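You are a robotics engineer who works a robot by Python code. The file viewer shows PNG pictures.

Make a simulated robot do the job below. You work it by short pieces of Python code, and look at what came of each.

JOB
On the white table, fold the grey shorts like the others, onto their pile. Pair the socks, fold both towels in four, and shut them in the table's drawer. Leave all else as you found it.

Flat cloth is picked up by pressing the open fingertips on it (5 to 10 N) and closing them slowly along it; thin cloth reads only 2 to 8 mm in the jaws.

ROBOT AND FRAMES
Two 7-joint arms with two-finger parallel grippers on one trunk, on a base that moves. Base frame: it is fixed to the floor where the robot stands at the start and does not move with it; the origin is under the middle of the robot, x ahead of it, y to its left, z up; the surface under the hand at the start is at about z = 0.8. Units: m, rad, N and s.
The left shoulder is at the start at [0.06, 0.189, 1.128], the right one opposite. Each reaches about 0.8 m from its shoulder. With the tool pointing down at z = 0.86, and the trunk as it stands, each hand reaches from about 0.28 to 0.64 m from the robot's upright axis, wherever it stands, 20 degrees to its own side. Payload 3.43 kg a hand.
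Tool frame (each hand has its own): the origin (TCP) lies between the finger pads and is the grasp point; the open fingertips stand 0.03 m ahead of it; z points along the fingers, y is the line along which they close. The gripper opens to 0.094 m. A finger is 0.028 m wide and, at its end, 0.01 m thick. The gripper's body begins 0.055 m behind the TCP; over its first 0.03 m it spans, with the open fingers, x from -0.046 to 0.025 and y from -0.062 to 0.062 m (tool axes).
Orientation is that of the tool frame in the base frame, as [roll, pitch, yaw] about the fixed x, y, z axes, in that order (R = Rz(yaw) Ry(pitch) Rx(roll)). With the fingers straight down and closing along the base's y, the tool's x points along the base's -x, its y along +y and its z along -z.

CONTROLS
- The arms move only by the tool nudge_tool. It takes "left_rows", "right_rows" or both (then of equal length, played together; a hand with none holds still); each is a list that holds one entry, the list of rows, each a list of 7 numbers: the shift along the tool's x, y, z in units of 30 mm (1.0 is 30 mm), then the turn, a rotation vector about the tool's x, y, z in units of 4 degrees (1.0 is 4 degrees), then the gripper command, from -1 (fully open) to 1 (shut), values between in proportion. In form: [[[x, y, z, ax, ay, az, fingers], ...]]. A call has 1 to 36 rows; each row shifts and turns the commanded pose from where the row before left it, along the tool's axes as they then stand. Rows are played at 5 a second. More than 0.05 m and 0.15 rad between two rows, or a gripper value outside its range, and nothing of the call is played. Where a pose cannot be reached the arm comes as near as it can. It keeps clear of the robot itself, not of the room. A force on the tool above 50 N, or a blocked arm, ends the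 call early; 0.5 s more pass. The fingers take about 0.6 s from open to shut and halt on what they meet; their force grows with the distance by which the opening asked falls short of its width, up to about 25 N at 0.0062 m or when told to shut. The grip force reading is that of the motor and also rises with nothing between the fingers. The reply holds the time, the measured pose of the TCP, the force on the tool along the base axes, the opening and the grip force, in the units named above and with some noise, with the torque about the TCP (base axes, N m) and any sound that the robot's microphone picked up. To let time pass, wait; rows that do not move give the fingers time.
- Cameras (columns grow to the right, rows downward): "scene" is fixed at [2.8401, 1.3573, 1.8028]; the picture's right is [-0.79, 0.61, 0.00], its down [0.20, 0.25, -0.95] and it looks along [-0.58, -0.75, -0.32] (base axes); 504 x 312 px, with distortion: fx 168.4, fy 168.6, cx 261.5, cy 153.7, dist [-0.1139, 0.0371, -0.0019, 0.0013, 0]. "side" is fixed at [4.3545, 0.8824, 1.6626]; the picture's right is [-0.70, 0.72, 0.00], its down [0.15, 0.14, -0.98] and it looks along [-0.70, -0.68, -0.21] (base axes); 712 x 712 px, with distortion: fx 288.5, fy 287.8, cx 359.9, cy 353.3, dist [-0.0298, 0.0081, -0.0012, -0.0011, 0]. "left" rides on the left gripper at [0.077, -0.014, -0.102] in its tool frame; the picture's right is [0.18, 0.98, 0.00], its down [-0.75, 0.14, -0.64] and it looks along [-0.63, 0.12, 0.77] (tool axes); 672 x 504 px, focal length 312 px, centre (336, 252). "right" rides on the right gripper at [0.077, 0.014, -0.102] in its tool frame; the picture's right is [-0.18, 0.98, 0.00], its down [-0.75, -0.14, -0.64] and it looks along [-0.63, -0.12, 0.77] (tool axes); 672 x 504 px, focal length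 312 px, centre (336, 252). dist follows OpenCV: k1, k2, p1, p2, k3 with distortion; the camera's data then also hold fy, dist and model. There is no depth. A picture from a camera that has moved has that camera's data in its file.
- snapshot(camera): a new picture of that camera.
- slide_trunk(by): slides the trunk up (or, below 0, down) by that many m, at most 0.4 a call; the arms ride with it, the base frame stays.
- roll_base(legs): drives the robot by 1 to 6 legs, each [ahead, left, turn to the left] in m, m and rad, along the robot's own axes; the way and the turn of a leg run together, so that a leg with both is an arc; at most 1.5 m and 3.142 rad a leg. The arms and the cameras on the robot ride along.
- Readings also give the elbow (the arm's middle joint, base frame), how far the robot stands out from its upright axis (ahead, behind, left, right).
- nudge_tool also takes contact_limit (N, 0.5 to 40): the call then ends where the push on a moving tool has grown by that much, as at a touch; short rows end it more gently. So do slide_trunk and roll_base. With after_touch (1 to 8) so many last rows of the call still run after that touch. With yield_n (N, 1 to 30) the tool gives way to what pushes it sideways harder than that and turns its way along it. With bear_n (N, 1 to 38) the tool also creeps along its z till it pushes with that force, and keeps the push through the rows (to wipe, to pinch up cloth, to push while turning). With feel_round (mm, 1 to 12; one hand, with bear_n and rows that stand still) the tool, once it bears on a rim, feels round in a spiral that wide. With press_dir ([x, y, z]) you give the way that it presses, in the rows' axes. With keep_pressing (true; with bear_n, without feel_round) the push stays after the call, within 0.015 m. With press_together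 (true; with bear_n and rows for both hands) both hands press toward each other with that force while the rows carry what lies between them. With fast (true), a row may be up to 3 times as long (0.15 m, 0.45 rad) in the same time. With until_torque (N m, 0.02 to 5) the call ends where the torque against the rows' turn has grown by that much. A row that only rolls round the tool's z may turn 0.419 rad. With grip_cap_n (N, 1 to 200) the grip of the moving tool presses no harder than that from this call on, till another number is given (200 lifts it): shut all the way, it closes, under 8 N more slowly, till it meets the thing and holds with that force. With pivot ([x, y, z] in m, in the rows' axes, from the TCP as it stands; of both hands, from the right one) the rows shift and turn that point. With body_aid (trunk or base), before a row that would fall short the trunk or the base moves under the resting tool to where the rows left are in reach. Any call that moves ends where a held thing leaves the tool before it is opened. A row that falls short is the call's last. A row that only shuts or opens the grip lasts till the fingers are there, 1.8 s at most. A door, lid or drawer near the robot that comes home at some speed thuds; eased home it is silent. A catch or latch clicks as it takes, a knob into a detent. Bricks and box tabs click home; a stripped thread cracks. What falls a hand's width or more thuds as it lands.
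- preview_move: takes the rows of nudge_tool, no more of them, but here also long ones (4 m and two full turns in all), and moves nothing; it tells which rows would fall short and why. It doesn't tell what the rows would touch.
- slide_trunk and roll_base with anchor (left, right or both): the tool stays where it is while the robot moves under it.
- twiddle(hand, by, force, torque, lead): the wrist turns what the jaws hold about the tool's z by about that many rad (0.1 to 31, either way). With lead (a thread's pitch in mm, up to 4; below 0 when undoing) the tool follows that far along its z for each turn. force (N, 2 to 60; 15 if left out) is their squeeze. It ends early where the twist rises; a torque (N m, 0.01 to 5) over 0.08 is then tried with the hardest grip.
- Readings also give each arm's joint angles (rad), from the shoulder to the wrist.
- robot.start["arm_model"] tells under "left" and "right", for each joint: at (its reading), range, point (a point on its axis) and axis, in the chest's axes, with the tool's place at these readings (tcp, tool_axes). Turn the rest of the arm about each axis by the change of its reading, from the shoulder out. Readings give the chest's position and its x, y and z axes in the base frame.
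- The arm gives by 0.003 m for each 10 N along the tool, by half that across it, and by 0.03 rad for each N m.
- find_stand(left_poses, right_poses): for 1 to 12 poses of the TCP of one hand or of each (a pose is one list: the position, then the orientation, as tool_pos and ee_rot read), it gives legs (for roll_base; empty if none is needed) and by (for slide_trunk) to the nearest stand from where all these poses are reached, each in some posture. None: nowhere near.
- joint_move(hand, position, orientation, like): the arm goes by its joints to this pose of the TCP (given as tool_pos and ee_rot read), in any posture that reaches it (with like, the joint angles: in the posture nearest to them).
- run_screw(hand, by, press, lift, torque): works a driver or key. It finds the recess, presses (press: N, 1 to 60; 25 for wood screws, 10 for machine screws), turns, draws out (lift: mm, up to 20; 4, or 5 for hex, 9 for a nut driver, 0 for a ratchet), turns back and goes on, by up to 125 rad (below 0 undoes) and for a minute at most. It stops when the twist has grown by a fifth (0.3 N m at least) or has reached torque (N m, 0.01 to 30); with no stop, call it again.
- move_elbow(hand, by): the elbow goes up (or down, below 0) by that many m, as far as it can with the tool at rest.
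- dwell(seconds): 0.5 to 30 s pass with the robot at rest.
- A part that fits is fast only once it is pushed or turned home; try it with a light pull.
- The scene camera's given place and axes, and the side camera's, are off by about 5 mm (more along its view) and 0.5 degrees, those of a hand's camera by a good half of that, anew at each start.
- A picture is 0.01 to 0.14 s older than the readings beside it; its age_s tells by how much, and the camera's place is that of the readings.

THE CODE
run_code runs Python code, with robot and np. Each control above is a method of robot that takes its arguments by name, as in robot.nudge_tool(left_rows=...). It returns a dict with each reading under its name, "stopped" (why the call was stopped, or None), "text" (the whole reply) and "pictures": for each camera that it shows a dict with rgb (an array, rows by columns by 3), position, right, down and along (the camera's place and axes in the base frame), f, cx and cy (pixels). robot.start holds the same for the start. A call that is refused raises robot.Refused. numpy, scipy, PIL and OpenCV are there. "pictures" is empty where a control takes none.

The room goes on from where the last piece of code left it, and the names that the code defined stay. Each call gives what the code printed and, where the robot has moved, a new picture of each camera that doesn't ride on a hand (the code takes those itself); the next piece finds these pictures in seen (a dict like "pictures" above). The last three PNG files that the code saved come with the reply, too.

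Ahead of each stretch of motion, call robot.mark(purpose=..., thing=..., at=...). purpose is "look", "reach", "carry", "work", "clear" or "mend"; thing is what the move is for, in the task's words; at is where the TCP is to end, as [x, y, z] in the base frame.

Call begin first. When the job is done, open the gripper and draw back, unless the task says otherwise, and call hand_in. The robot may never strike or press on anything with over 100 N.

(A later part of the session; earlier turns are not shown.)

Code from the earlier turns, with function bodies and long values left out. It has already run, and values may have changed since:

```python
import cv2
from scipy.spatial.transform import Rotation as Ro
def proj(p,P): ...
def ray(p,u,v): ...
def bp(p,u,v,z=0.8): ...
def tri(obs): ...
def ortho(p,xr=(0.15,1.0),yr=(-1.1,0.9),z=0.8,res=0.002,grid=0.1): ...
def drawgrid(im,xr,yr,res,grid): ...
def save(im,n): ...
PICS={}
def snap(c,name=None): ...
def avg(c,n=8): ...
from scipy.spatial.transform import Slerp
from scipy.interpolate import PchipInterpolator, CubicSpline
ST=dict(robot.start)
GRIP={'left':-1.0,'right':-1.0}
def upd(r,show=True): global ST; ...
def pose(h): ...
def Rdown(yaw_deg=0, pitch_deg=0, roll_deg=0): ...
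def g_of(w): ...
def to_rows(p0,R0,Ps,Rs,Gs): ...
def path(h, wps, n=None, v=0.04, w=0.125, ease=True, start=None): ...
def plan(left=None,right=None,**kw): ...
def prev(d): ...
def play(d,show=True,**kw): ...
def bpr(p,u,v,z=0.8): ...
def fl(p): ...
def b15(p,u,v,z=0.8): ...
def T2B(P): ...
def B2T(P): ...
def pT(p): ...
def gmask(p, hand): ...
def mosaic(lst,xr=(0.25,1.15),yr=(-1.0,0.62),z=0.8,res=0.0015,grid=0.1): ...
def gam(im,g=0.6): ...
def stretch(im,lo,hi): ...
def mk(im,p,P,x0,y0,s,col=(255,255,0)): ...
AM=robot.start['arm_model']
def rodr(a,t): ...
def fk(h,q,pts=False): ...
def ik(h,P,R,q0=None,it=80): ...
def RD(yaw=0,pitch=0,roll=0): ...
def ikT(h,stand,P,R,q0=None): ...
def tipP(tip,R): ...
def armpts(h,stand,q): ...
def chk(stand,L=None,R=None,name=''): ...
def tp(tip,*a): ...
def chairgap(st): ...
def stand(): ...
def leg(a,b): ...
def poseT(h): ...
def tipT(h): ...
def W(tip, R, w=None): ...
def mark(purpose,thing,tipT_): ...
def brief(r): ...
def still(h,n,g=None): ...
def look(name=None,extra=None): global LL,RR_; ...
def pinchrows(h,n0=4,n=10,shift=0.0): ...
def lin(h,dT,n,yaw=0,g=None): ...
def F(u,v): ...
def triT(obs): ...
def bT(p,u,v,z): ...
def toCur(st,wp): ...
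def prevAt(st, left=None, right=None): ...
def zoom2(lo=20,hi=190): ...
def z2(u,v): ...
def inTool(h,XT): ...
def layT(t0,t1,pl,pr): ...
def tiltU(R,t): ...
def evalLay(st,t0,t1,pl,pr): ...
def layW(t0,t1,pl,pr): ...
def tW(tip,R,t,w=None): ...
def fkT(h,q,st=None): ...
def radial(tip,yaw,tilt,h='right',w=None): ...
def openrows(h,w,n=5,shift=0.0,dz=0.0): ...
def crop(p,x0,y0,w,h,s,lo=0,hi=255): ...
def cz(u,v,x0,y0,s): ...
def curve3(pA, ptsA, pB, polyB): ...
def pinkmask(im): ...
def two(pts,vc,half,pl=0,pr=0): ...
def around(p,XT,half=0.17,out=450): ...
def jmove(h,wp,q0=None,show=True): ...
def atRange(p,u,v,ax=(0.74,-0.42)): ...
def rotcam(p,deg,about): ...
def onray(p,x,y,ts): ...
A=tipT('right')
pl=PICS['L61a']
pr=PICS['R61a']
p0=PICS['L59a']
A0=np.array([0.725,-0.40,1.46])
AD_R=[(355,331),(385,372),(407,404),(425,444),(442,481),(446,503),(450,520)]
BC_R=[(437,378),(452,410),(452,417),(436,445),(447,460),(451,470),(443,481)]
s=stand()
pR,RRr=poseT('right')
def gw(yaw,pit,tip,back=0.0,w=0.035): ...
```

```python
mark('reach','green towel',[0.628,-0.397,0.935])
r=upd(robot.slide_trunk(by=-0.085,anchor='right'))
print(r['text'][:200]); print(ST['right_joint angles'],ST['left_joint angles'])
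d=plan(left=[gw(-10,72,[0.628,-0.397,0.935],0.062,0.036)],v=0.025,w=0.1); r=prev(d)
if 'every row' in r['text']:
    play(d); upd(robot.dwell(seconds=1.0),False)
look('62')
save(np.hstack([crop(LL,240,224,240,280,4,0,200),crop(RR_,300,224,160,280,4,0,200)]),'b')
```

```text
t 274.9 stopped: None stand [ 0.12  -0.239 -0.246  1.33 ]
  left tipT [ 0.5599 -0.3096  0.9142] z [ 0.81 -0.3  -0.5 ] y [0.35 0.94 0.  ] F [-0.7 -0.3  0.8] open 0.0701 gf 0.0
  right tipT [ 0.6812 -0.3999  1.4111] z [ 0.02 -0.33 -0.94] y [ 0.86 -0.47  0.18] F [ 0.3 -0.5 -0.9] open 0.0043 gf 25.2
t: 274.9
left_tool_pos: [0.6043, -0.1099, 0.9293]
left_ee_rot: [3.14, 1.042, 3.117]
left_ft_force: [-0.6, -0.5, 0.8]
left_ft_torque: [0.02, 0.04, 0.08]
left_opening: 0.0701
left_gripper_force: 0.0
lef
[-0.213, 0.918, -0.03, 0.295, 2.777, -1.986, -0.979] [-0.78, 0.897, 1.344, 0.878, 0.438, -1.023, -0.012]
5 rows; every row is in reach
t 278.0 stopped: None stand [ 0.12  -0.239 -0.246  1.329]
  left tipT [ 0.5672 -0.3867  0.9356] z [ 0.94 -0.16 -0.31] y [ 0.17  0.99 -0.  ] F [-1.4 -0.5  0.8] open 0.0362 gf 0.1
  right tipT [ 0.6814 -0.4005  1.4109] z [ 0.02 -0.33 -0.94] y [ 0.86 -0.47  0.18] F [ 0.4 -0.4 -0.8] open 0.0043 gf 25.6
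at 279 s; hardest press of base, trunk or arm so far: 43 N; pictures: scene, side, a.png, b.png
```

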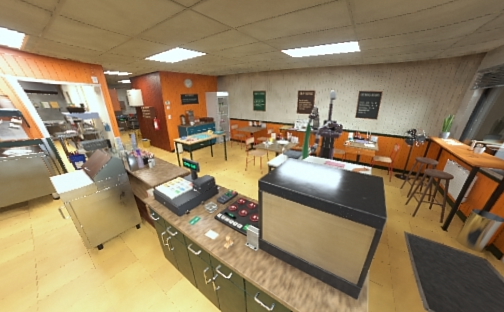

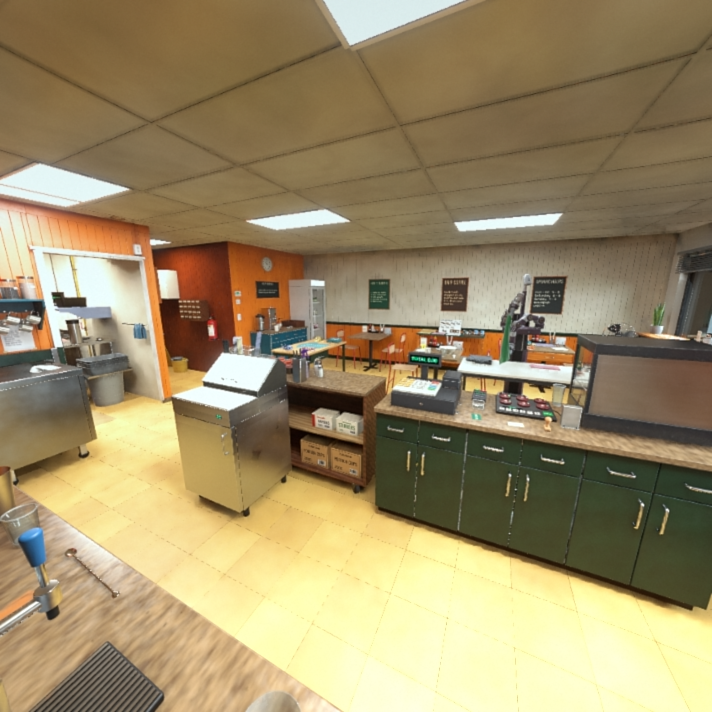

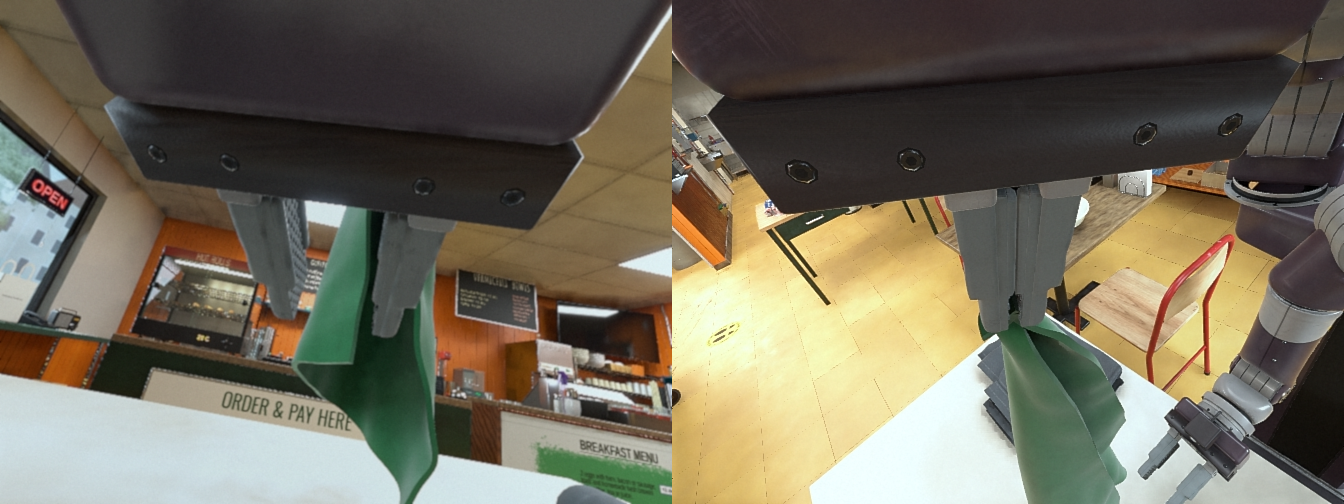

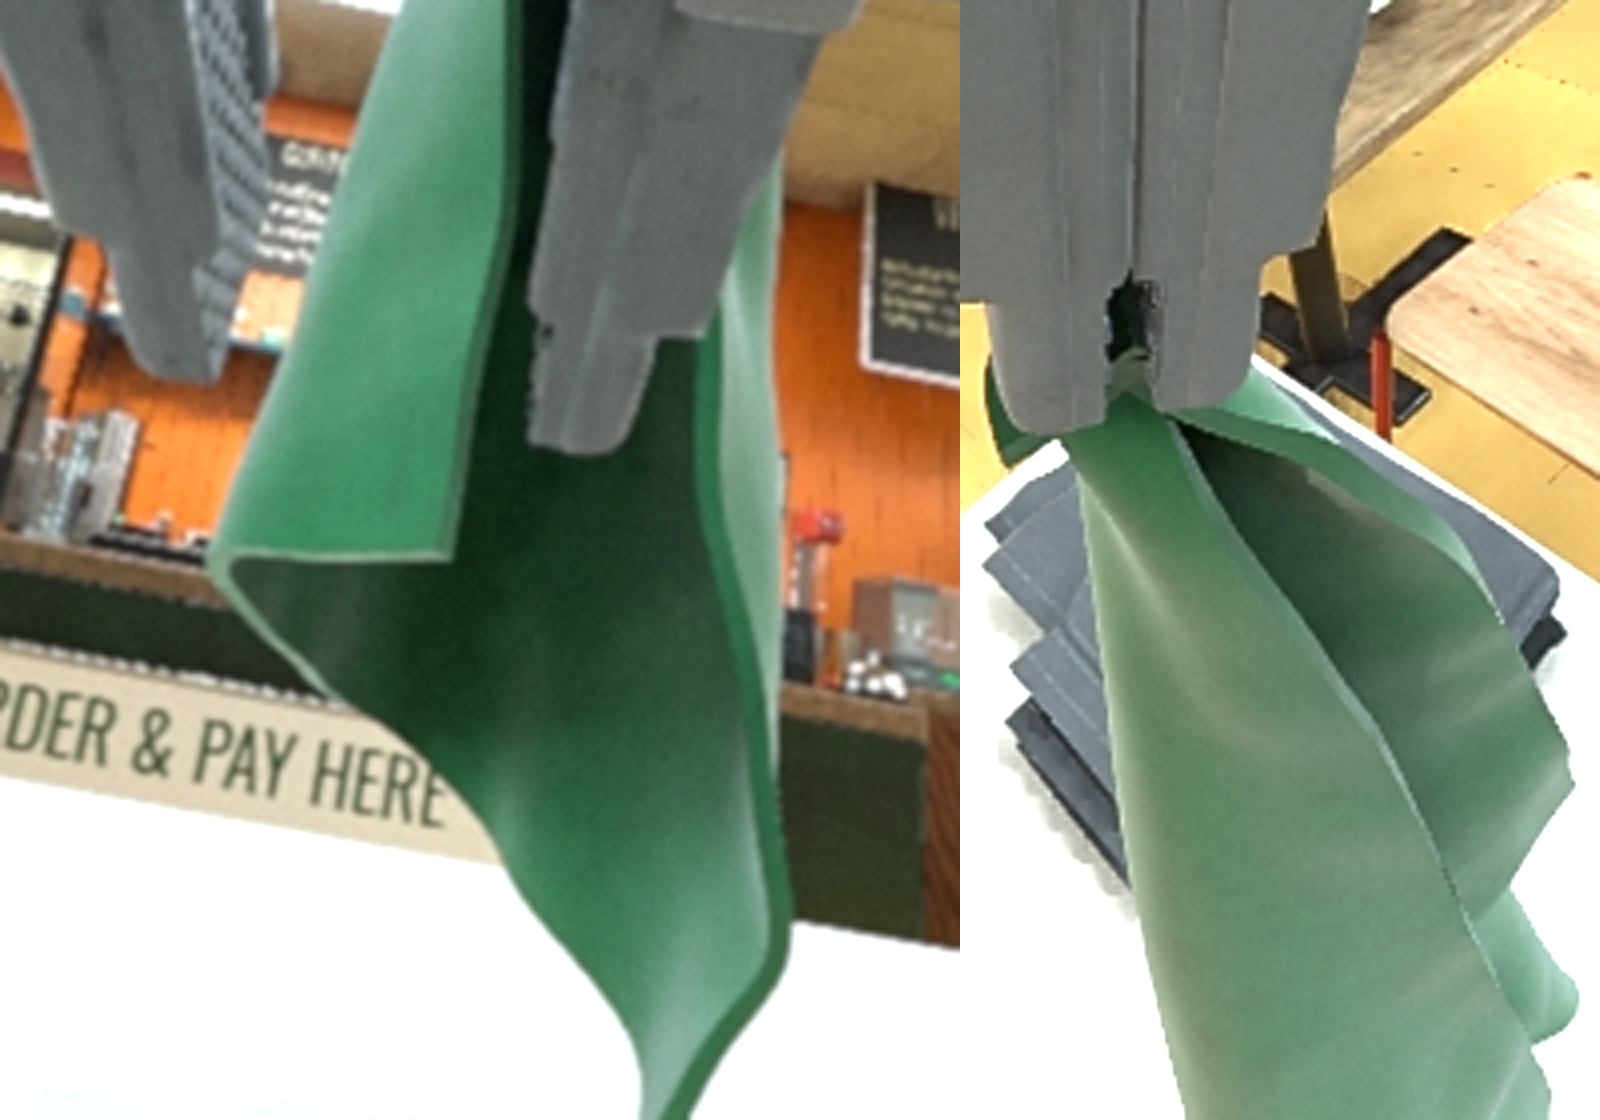

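```python
p2=avg('left',4); PICS['L62a']=p2
save(crop(p2,260,250,200,200,5,0,200),'b')
Dp=(240+448/4,224+558/4)
X,e=triT([(pl,431,445),(p2,*Dp)]); print('D',X,e,inTool('left',X), np.linalg.norm(X-tipT('right')))
X2,e=triT([(pl,354.5,424),(p2,240+212/4,224+565/4)]); print('E',X2,e,inTool('left',X2))
print(curve3(p2,[(417,320),(420,360),(430,400),(435,460)],pl,[(480,292),(487,310),(488,350),(478,410),(475,460),(471,488)]))
print(curve3(p2,[(367,240),(364,285),(357,325),(352,360)],pl,[(445,280),(440,335),(437,380),(433,420),(431,445)]))
```

```text
D [ 0.6167 -0.4074  0.913 ] 1.7 [ 0.0054 -0.0121  0.0562] 0.5020121451826219
E [ 0.6683 -0.3711  0.905 ] 0.2 [-0.0007  0.0325  0.1011]
[(array([ 0.6157, -0.4441,  0.9458]), 0.6), (array([ 0.6246, -0.4513,  0.9225]), 0.2), (array([ 0.6429, -0.4671,  0.8997]), 0.3), (array([ 0.6614, -0.4808,  0.8624]), 0.8)]
[(array([ 0.6124, -0.4035,  0.9925]), 0.2), (array([ 0.615 , -0.4064,  0.9614]), 0.4), (array([ 0.6134, -0.4055,  0.9347]), 0.4), (array([ 0.6145, -0.4059,  0.9139]), 2.2)]
at 279 s; hardest press of base, trunk or arm so far: 43 N; pictures: b.png
```

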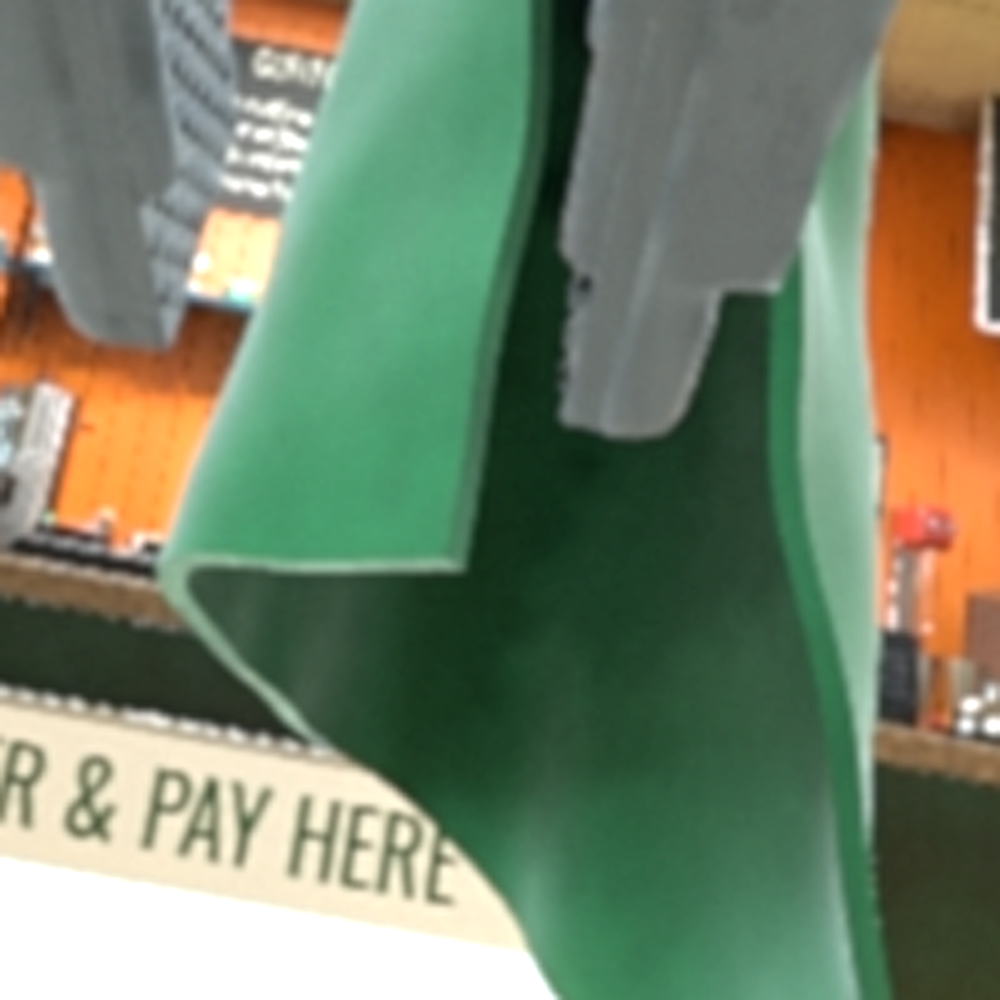

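```python
tip=[0.637,-0.402,0.928]
for yaw,pit in((-3,75),(-5,73),(-8,72)):
    d=plan(left=[gw(yaw,pit,tip,0.03,0.036),gw(yaw,pit,tip,0,0.036)],v=0.018,w=0.06); r=prev(d)
    if 'every row' in r['text']: break
play(d)
look('63')
save(crop(LL,240,224,240,240,4,0,200),'b')
```

```text
6 rows; every row is in reach
t 281.4 stopped: None stand [ 0.12  -0.239 -0.246  1.329]
  left tipT [ 0.6374 -0.4012  0.9276] z [ 0.96 -0.05 -0.26] y [0.05 1.   0.  ] F [-1.2 -0.2  0.6] open 0.0362 gf 0.0
  right tipT [ 0.6817 -0.4002  1.4107] z [ 0.02 -0.33 -0.94] y [ 0.86 -0.47  0.18] F [ 0.3 -0.2 -0.8] open 0.0043 gf 24.8
at 281 s; hardest press of base, trunk or arm so far: 43 N; pictures: scene, side, a.png, b.png
```

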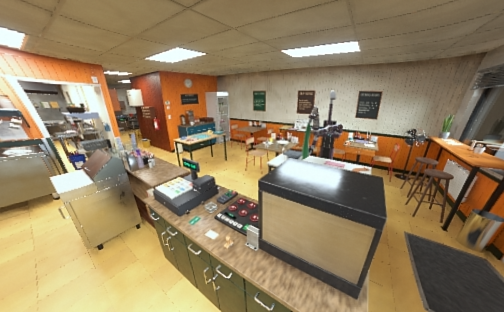

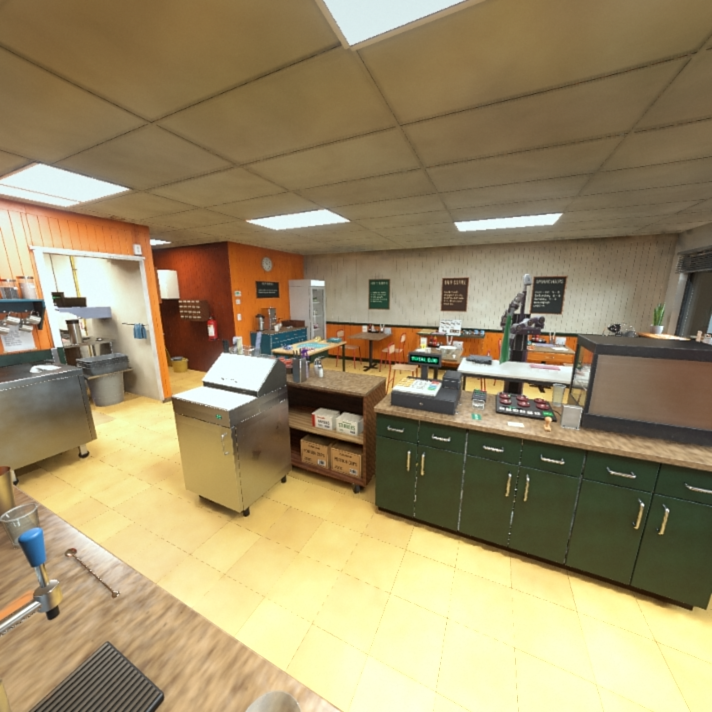

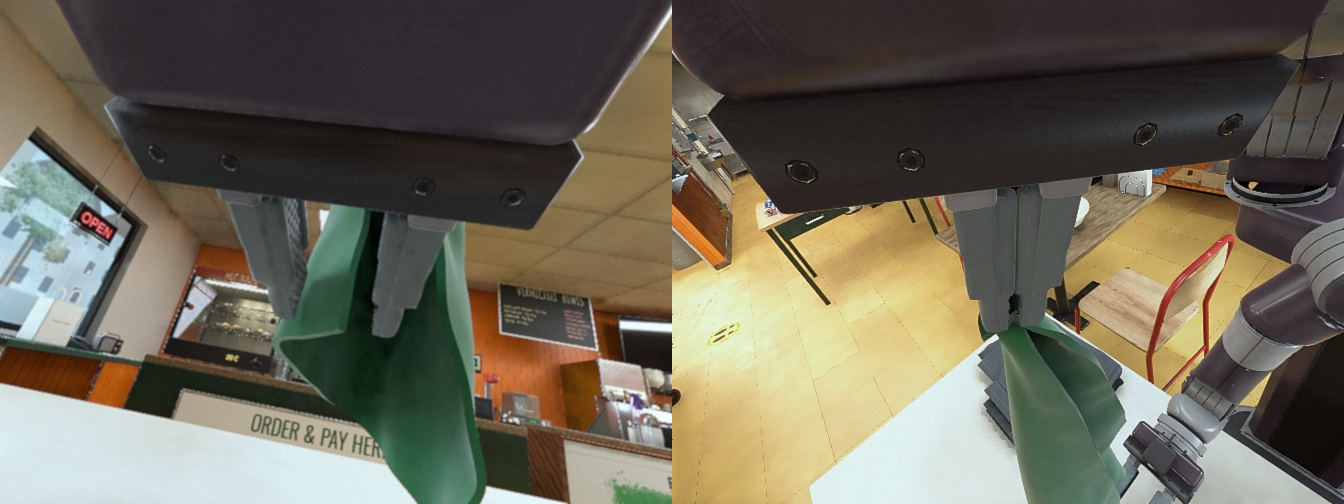

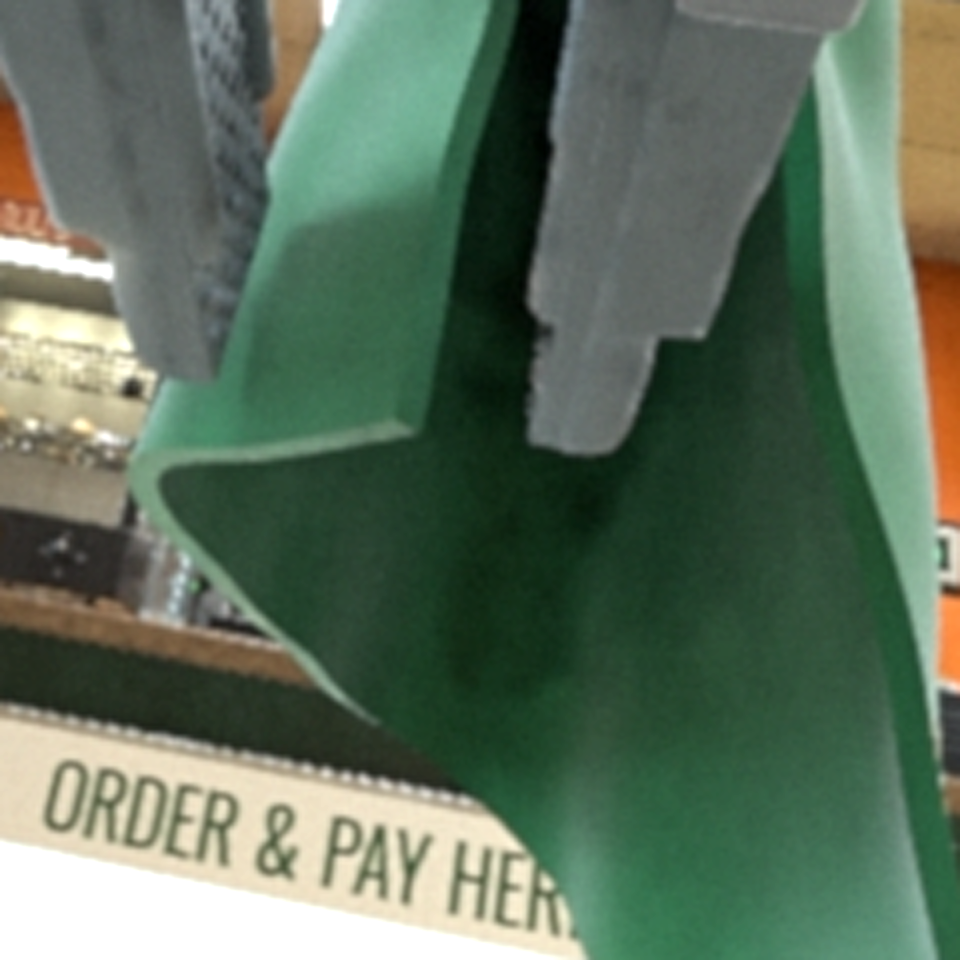

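```python
print(triT([(p2,*Dp),(LL,240+405/4,224+428/4)]))
r=play({'left':pinchrows('left',0,4)})
look('64')
save(crop(LL,240,224,240,240,4,0,200),'b')
```

```text
(array([ 0.6172, -0.4064,  0.9118]), np.float64(0.7))
t 288.2 stopped: None stand [ 0.12  -0.239 -0.246  1.329]
  left tipT [ 0.6373 -0.4021  0.9279] z [ 0.97 -0.05 -0.26] y [ 0.05  1.   -0.  ] F [-1.6 -0.4  0.7] open 0.0033 gf 16.8
  right tipT [ 0.6815 -0.4003  1.4107] z [ 0.02 -0.33 -0.94] y [ 0.86 -0.47  0.18] F [ 0.4 -0.3 -0.7] open 0.0043 gf 24.9
at 288 s; hardest press of base, trunk or arm so far: 43 N; pictures: scene, side, a.png, b.png
```

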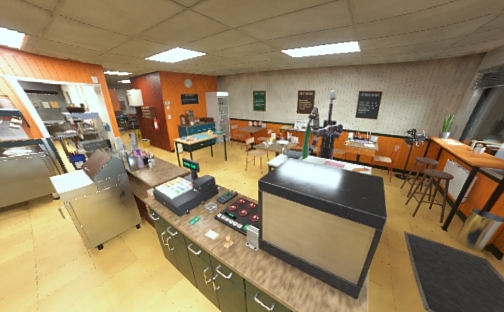

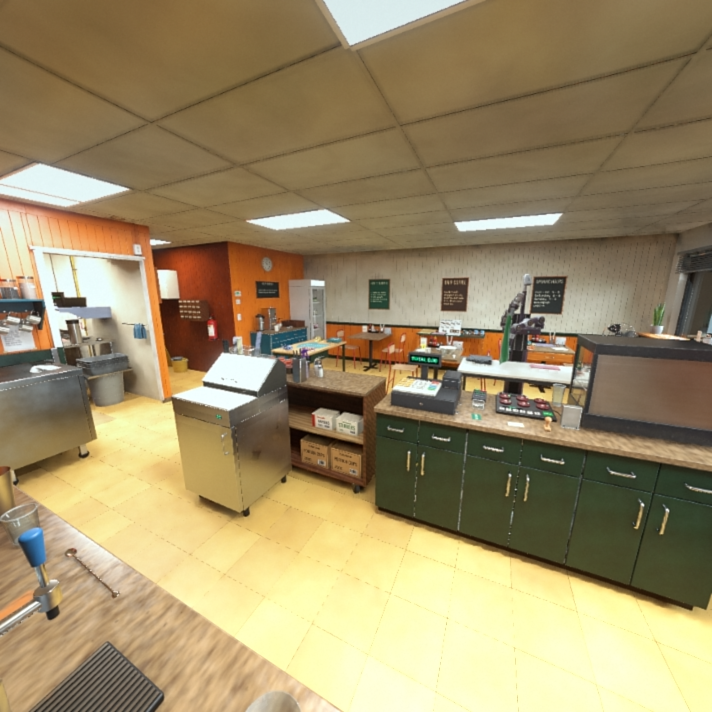

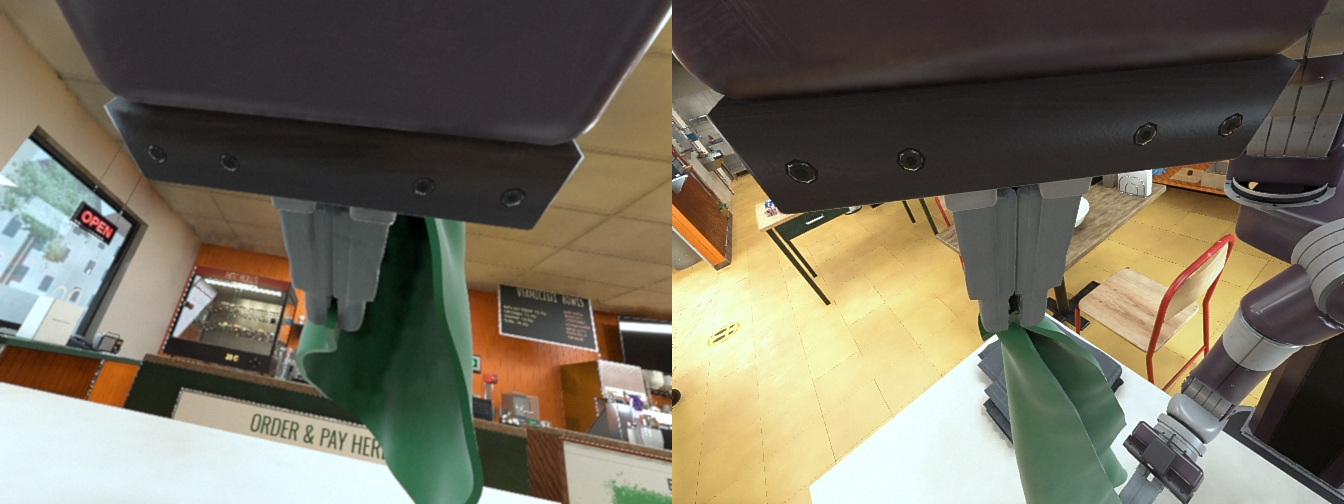

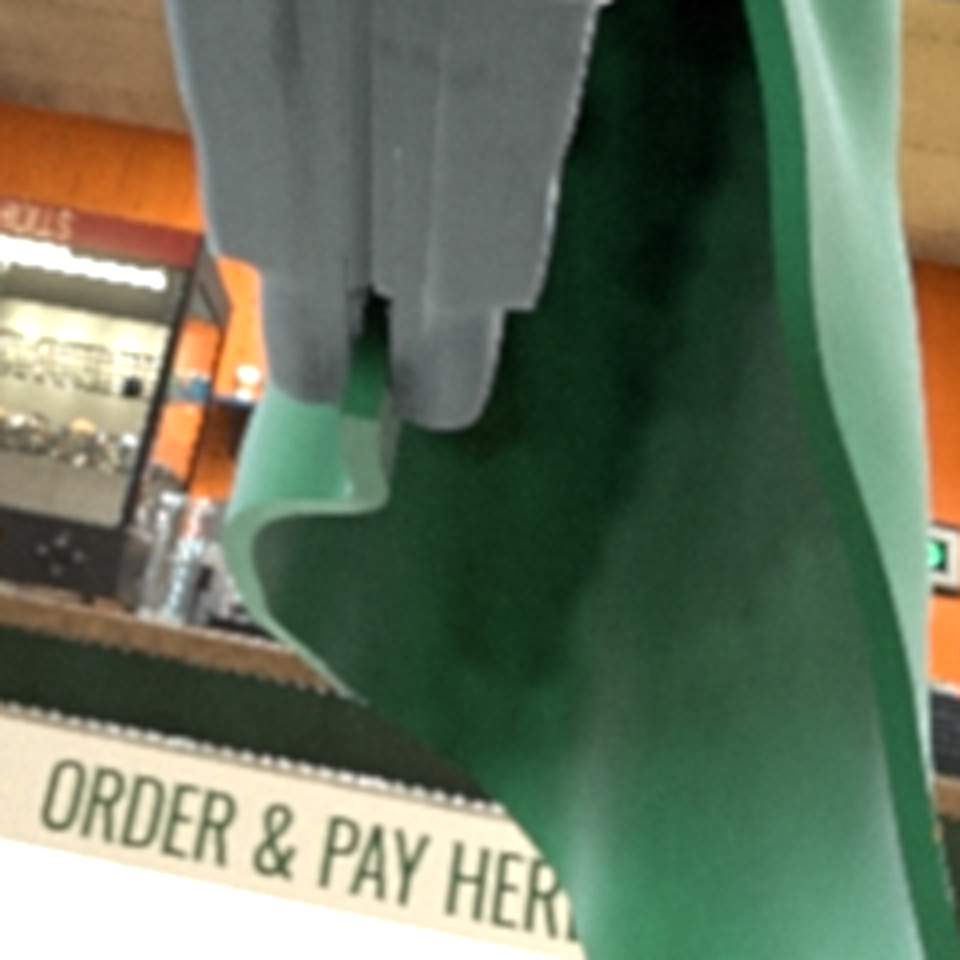

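```python
ks=[k for k in PICS if k.startswith('R') and k[1:3].isdigit() and 50<=int(k[1:3])<=58]
for k in ks:
    p=PICS[k]; print(k,B2T(p['position']).round(3),B2T(p['along']).round(2))
ims=[crop(PICS[k],170,180,340,320,1.2) for k in ks][:12]
while len(ims)%4: ims.append(ims[-1]*0)
save(np.vstack([np.hstack(ims[i:i+4]) for i in range(0,len(ims),4)]),'b')
```

```text
R50 [ 0.602 -0.695  0.929] [ 0.71 -0.12 -0.7 ]
R51 [ 0.602 -0.695  0.931] [ 0.7  -0.12 -0.7 ]
R52 [ 0.603 -0.703  0.928] [ 0.71 -0.12 -0.7 ]
R53 [ 0.645 -0.621  1.422] [ 0.98 -0.12 -0.15]
R54 [ 0.573 -0.41   1.465] [0.99 0.05 0.13]
R55 [ 0.617 -0.29   1.464] [ 0.68 -0.72  0.13]
at 288 s; hardest press of base, trunk or arm so far: 43 N; pictures: b.png
```

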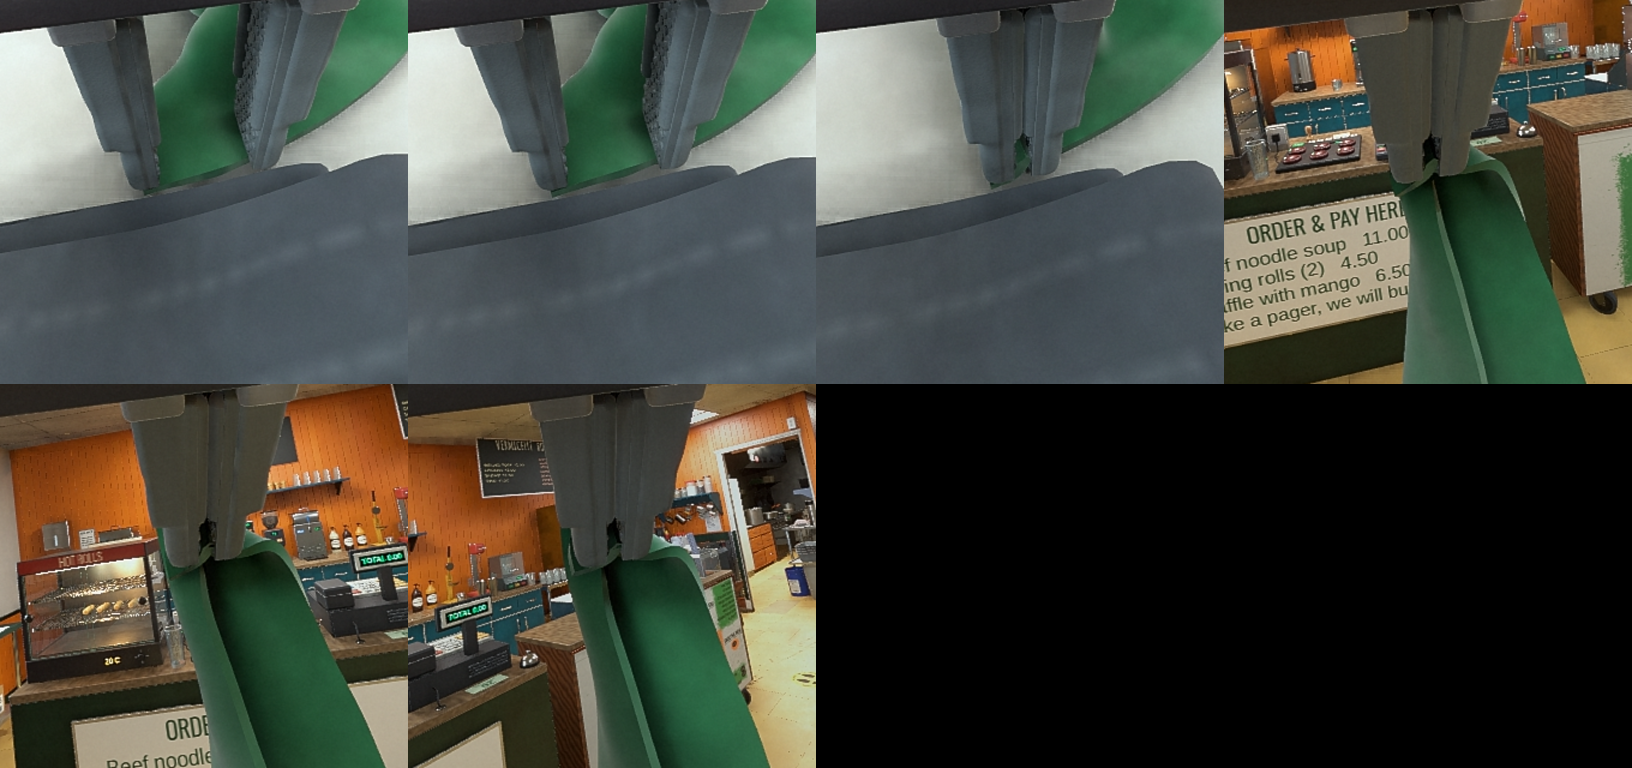

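```python
def track(d):
    out={}
    for h in d:
        p,R=pose(h); T=[]
        for r in d[h]:
            p=p+R.apply(np.array(r[:3])*0.03); R=R*Ro.from_rotvec(np.array(r[3:6])*np.radians(4)); T.append(B2T(p+R.apply([0,0,0.03])))
        out[h]=np.array(T)
    return out
def sync(Lw,Rw,ns):
    # both hands pass their waypoints at the same rows
    d={}; s=np.concatenate([[0],np.cumsum(ns)]).astype(float); N=int(s[-1])+1
    wt=np.ones(N); wt[0]=wt[-1]=0.5; t=np.minimum(np.cumsum(wt)/wt.sum()*s[-1],s[-1])
    for h,w in(('left',Lw),('right',Rw)):
        if not w: continue
        p0,R0=pose(h); P=np.array([p0]+[x[0] for x in w]); Rs=[R0]+[x[1] for x in w]; G=[GRIP[h]]
        for x in w: G.append(G[-1] if x[2] is None else x[2])
        f=PchipInterpolator(s,P); sl=Slerp(s,Ro.concatenate(Rs))(t)
        d[h]=to_rows(p0,R0,f(t),[sl[i] for i in range(N)],np.interp(t,s,G))
        A=np.array(d[h]); m=(np.linalg.norm(A[:,:3],axis=1).max()*0.03,np.linalg.norm(A[:,3:6],axis=1).max()*np.radians(4))
        if m[0]>0.049 or m[1]>0.148: print('too fast',h,np.round(m,3))
    return d
def span(d):
    T=track(d); return np.linalg.norm(T['left']-T['right'],axis=1)
Lw=[W([0.64,-0.31,1.03],RD(-22,65)),tW([0.65,-0.17,1.12],RD(-55,15),40),tW([0.68,-0.08,1.15],RD(-78,0),45),tW([0.70,-0.025,1.15],RD(-90,0),48)]
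for name,Rw in {'a':[W([0.70,-0.41,1.41],RD(-75,42)),W([0.73,-0.44,1.33],RD(-30,62)),tW([0.74,-0.47,1.22],RD(25),65),tW([0.70,-0.475,1.15],RD(90),48)],
                'b':[W([0.70,-0.41,1.40],RD(-75,42)),W([0.72,-0.44,1.28],RD(-30,62)),tW([0.72,-0.47,1.17],RD(25),65),tW([0.70,-0.475,1.15],RD(90),55)]}.items():
    d=sync(Lw,Rw,[7,8,9,10]); print(name,span(d).round(3)); r=prev(d)
```

```text
a [0.477 0.462 0.448 0.435 0.423 0.412 0.402 0.393 0.383 0.372 0.362 0.355
 0.351 0.349 0.35  0.352 0.355 0.359 0.364 0.37  0.377 0.384 0.391 0.398
 0.404 0.41  0.416 0.422 0.428 0.433 0.438 0.442 0.446 0.449 0.45 ]
35 rows; every row is in reach
b [0.477 0.462 0.447 0.432 0.418 0.405 0.393 0.382 0.368 0.353 0.339 0.328
 0.321 0.319 0.32  0.323 0.328 0.334 0.342 0.351 0.361 0.371 0.38  0.389
 0.396 0.404 0.411 0.418 0.424 0.43  0.436 0.441 0.445 0.448 0.45 ]
35 rows; every row is in reach
at 288 s; hardest press of base, trunk or arm so far: 43 N; pictures: scene, side
```

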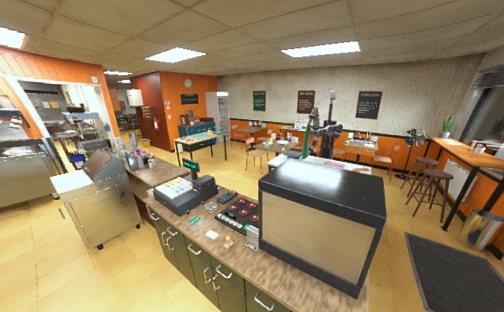

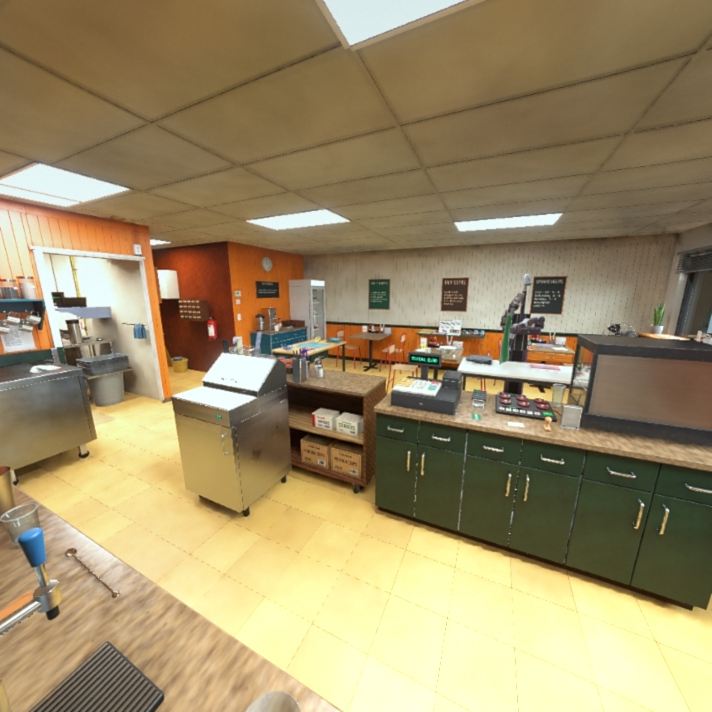

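```python
Lw=[W([0.64,-0.31,1.02],RD(-22,65)),tW([0.66,-0.15,1.12],RD(-55,15),40),tW([0.69,-0.06,1.15],RD(-78,0),45),tW([0.70,-0.01,1.16],RD(-90,0),48)]
Rw=[W([0.70,-0.41,1.41],RD(-75,42)),W([0.73,-0.44,1.34],RD(-30,62)),tW([0.74,-0.47,1.23],RD(25),65),tW([0.70,-0.475,1.16],RD(90),48)]
d=sync(Lw,Rw,[7,8,9,10]); print(span(d).round(3)); r=prev(d)
if 'every row' in r['text']:
    mark('work','green towel',[0.70,-0.24,1.16])
    play(d)
    print(ST['right_joint angles'],ST['left_joint angles'])
    look('65')
    ps=avg('side',4); pc=avg('scene',4)
    save(np.hstack([cv2.resize(ps['rgb'][305:385,480:560],None,fx=10,fy=10,interpolation=cv2.INTER_CUBIC),cv2.resize(pc['rgb'][115:179,285:349],None,fx=12.5,fy=12.5,interpolation=cv2.INTER_CUBIC)]),'c')
```

```text
[0.479 0.466 0.454 0.442 0.431 0.421 0.411 0.403 0.393 0.382 0.374 0.368
 0.366 0.366 0.369 0.372 0.376 0.381 0.386 0.392 0.399 0.405 0.412 0.418
 0.423 0.429 0.435 0.44  0.445 0.45  0.455 0.459 0.462 0.464 0.465]
35 rows; every row is in reach
t 295.7 stopped: None stand [ 0.119 -0.238 -0.246  1.334]
  left tipT [ 0.7002 -0.0091  1.1603] z [ 0.74  0.01 -0.67] y [ 0.67 -0.    0.74] F [-1.1 -1.  -0.1] open 0.0033 gf 16.2
  right tipT [ 0.6995 -0.4747  1.1593] z [ 0.75 -0.   -0.67] y [-0.67 -0.   -0.75] F [ 0.  -0.2 -0.9] open 0.0041 gf 25.0
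[0.131, 0.035, 1.155, 1.344, -0.408, -0.25, -1.265] [0.119, 0.611, 0.106, 2.07, -0.169, -0.485, -1.496]
at 297 s; hardest press of base, trunk or arm so far: 43 N; pictures: scene, side, a.png, c.png
```

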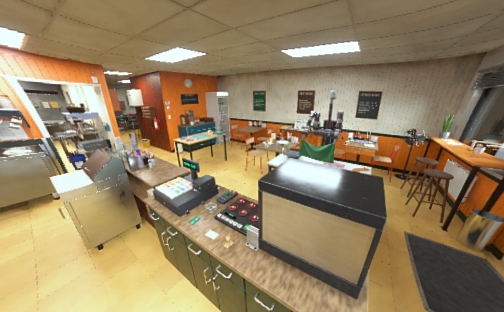

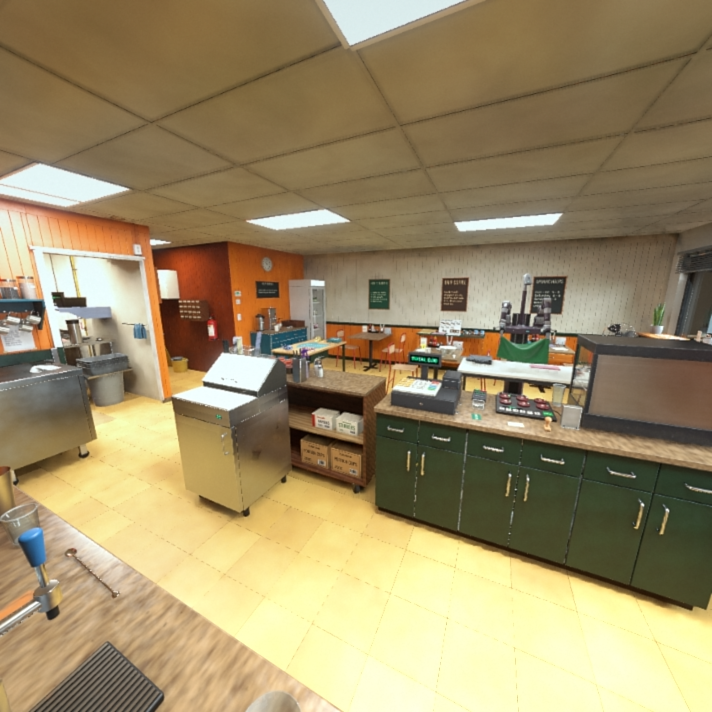

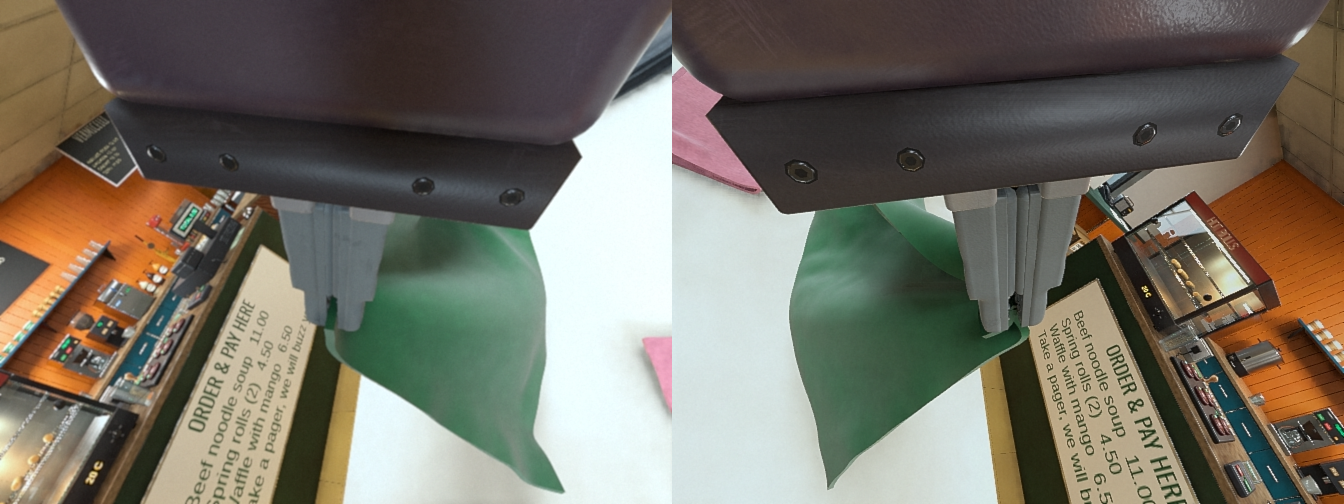

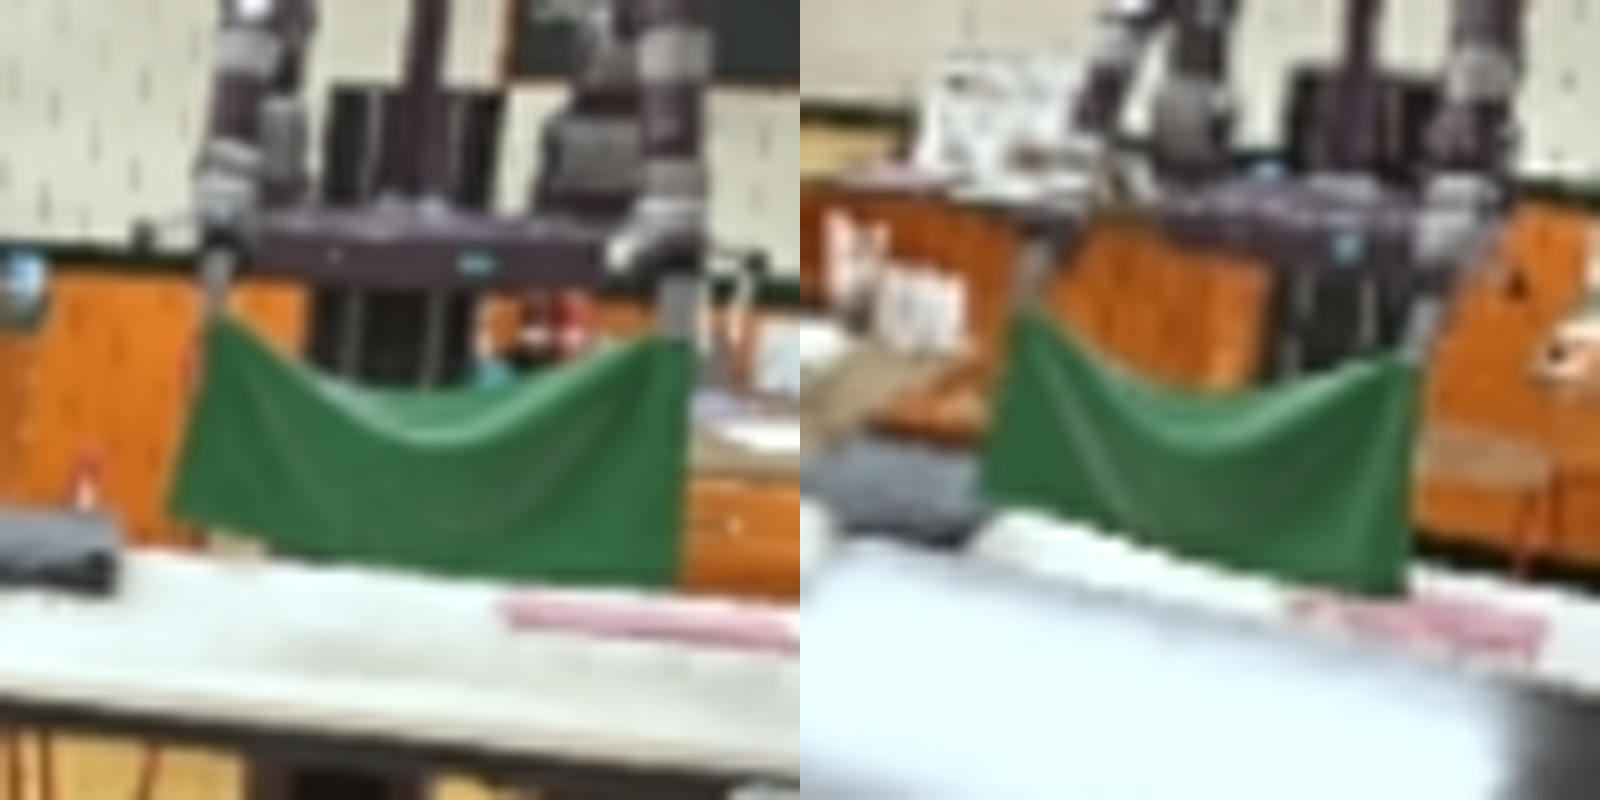

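```python
ps=avg('side',8); pc=avg('scene',8); pl=avg('left',3); pr=avg('right',3)
PICS['S65']=ps;PICS['C65']=pc;PICS['L65a']=pl;PICS['R65a']=pr
def atU(p,x,y,u,flip=False):
    dd=B2T(ray(p,*(F(x,y) if flip else (x,y)))); o=B2T(p['position']); return (o+(u-o[0])/dd[0]*dd).round(3)
for nm,(x,y) in {'A':(215,312),'B':(168,522),'C':(680,588),'D':(692,340),'sag':(430,392),'botmid':(430,565)}.items():
    print(nm,atU(ps,480+x/10-0.5,305+y/10-0.5,0.70))
for p,(x,y),h in((pl,(563,491),'left'),(pr,(157,488),'right')):
    for q in onray(p,x,y,np.arange(0.33,0.46,0.02)): print(h,q.round(3),round(np.linalg.norm(q-tipT(h)),3))
save(np.hstack([crop(pl,280,190,320,314,2.5,0,220),crop(pr,90,190,320,314,2.5,0,220)]),'b')
for st in((0.25,-0.24,0,1.30),(0.25,-0.24,0,1.24),(0.22,-0.24,0,1.24)):
    Lw,Rw=two([(0.70,1.12,45),(0.76,1.04,45),(0.86,0.96,48),(0.93,0.93,52),(0.82,0.92,45),(0.75,0.87,40),(0.72,0.815,40)],-0.24,0.246)
    prevAt(st,Lw,Rw)
```

```text
A [ 0.7   -0.493  1.169]
B [ 0.7   -0.521  0.914]
C [0.7   0.011 0.888]
D [ 0.7   -0.011  1.169]
sag [ 0.7   -0.261  1.091]
botmid [ 0.7   -0.24   0.889]
left [0.696 0.027 0.929] 0.234
left [0.702 0.025 0.91 ] 0.252
left [0.708 0.022 0.891] 0.271
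left [0.715 0.02  0.872] 0.29
left [0.721 0.017 0.854] 0.309
left [0.727 0.015 0.835] 0.327
left [0.734 0.012 0.816] 0.347
right [ 0.728 -0.513  0.938] 0.226
right [ 0.736 -0.51   0.92 ] 0.245
right [ 0.744 -0.508  0.902] 0.263
right [ 0.752 -0.506  0.884] 0.282
right [ 0.761 -0.503  0.866] 0.301
right [ 0.769 -0.501  0.848] 0.32
right [ 0.777 -0.499  0.83 ] 0.34
(0.25, -0.24, 0, 1.3) every row is in reach
(0.25, -0.24, 0, 1.24) every row is in reach
(0.22, -0.24, 0, 1.24) every row is in reach
at 297 s; hardest press of base, trunk or arm so far: 43 N; pictures: scene, side, b.png
```

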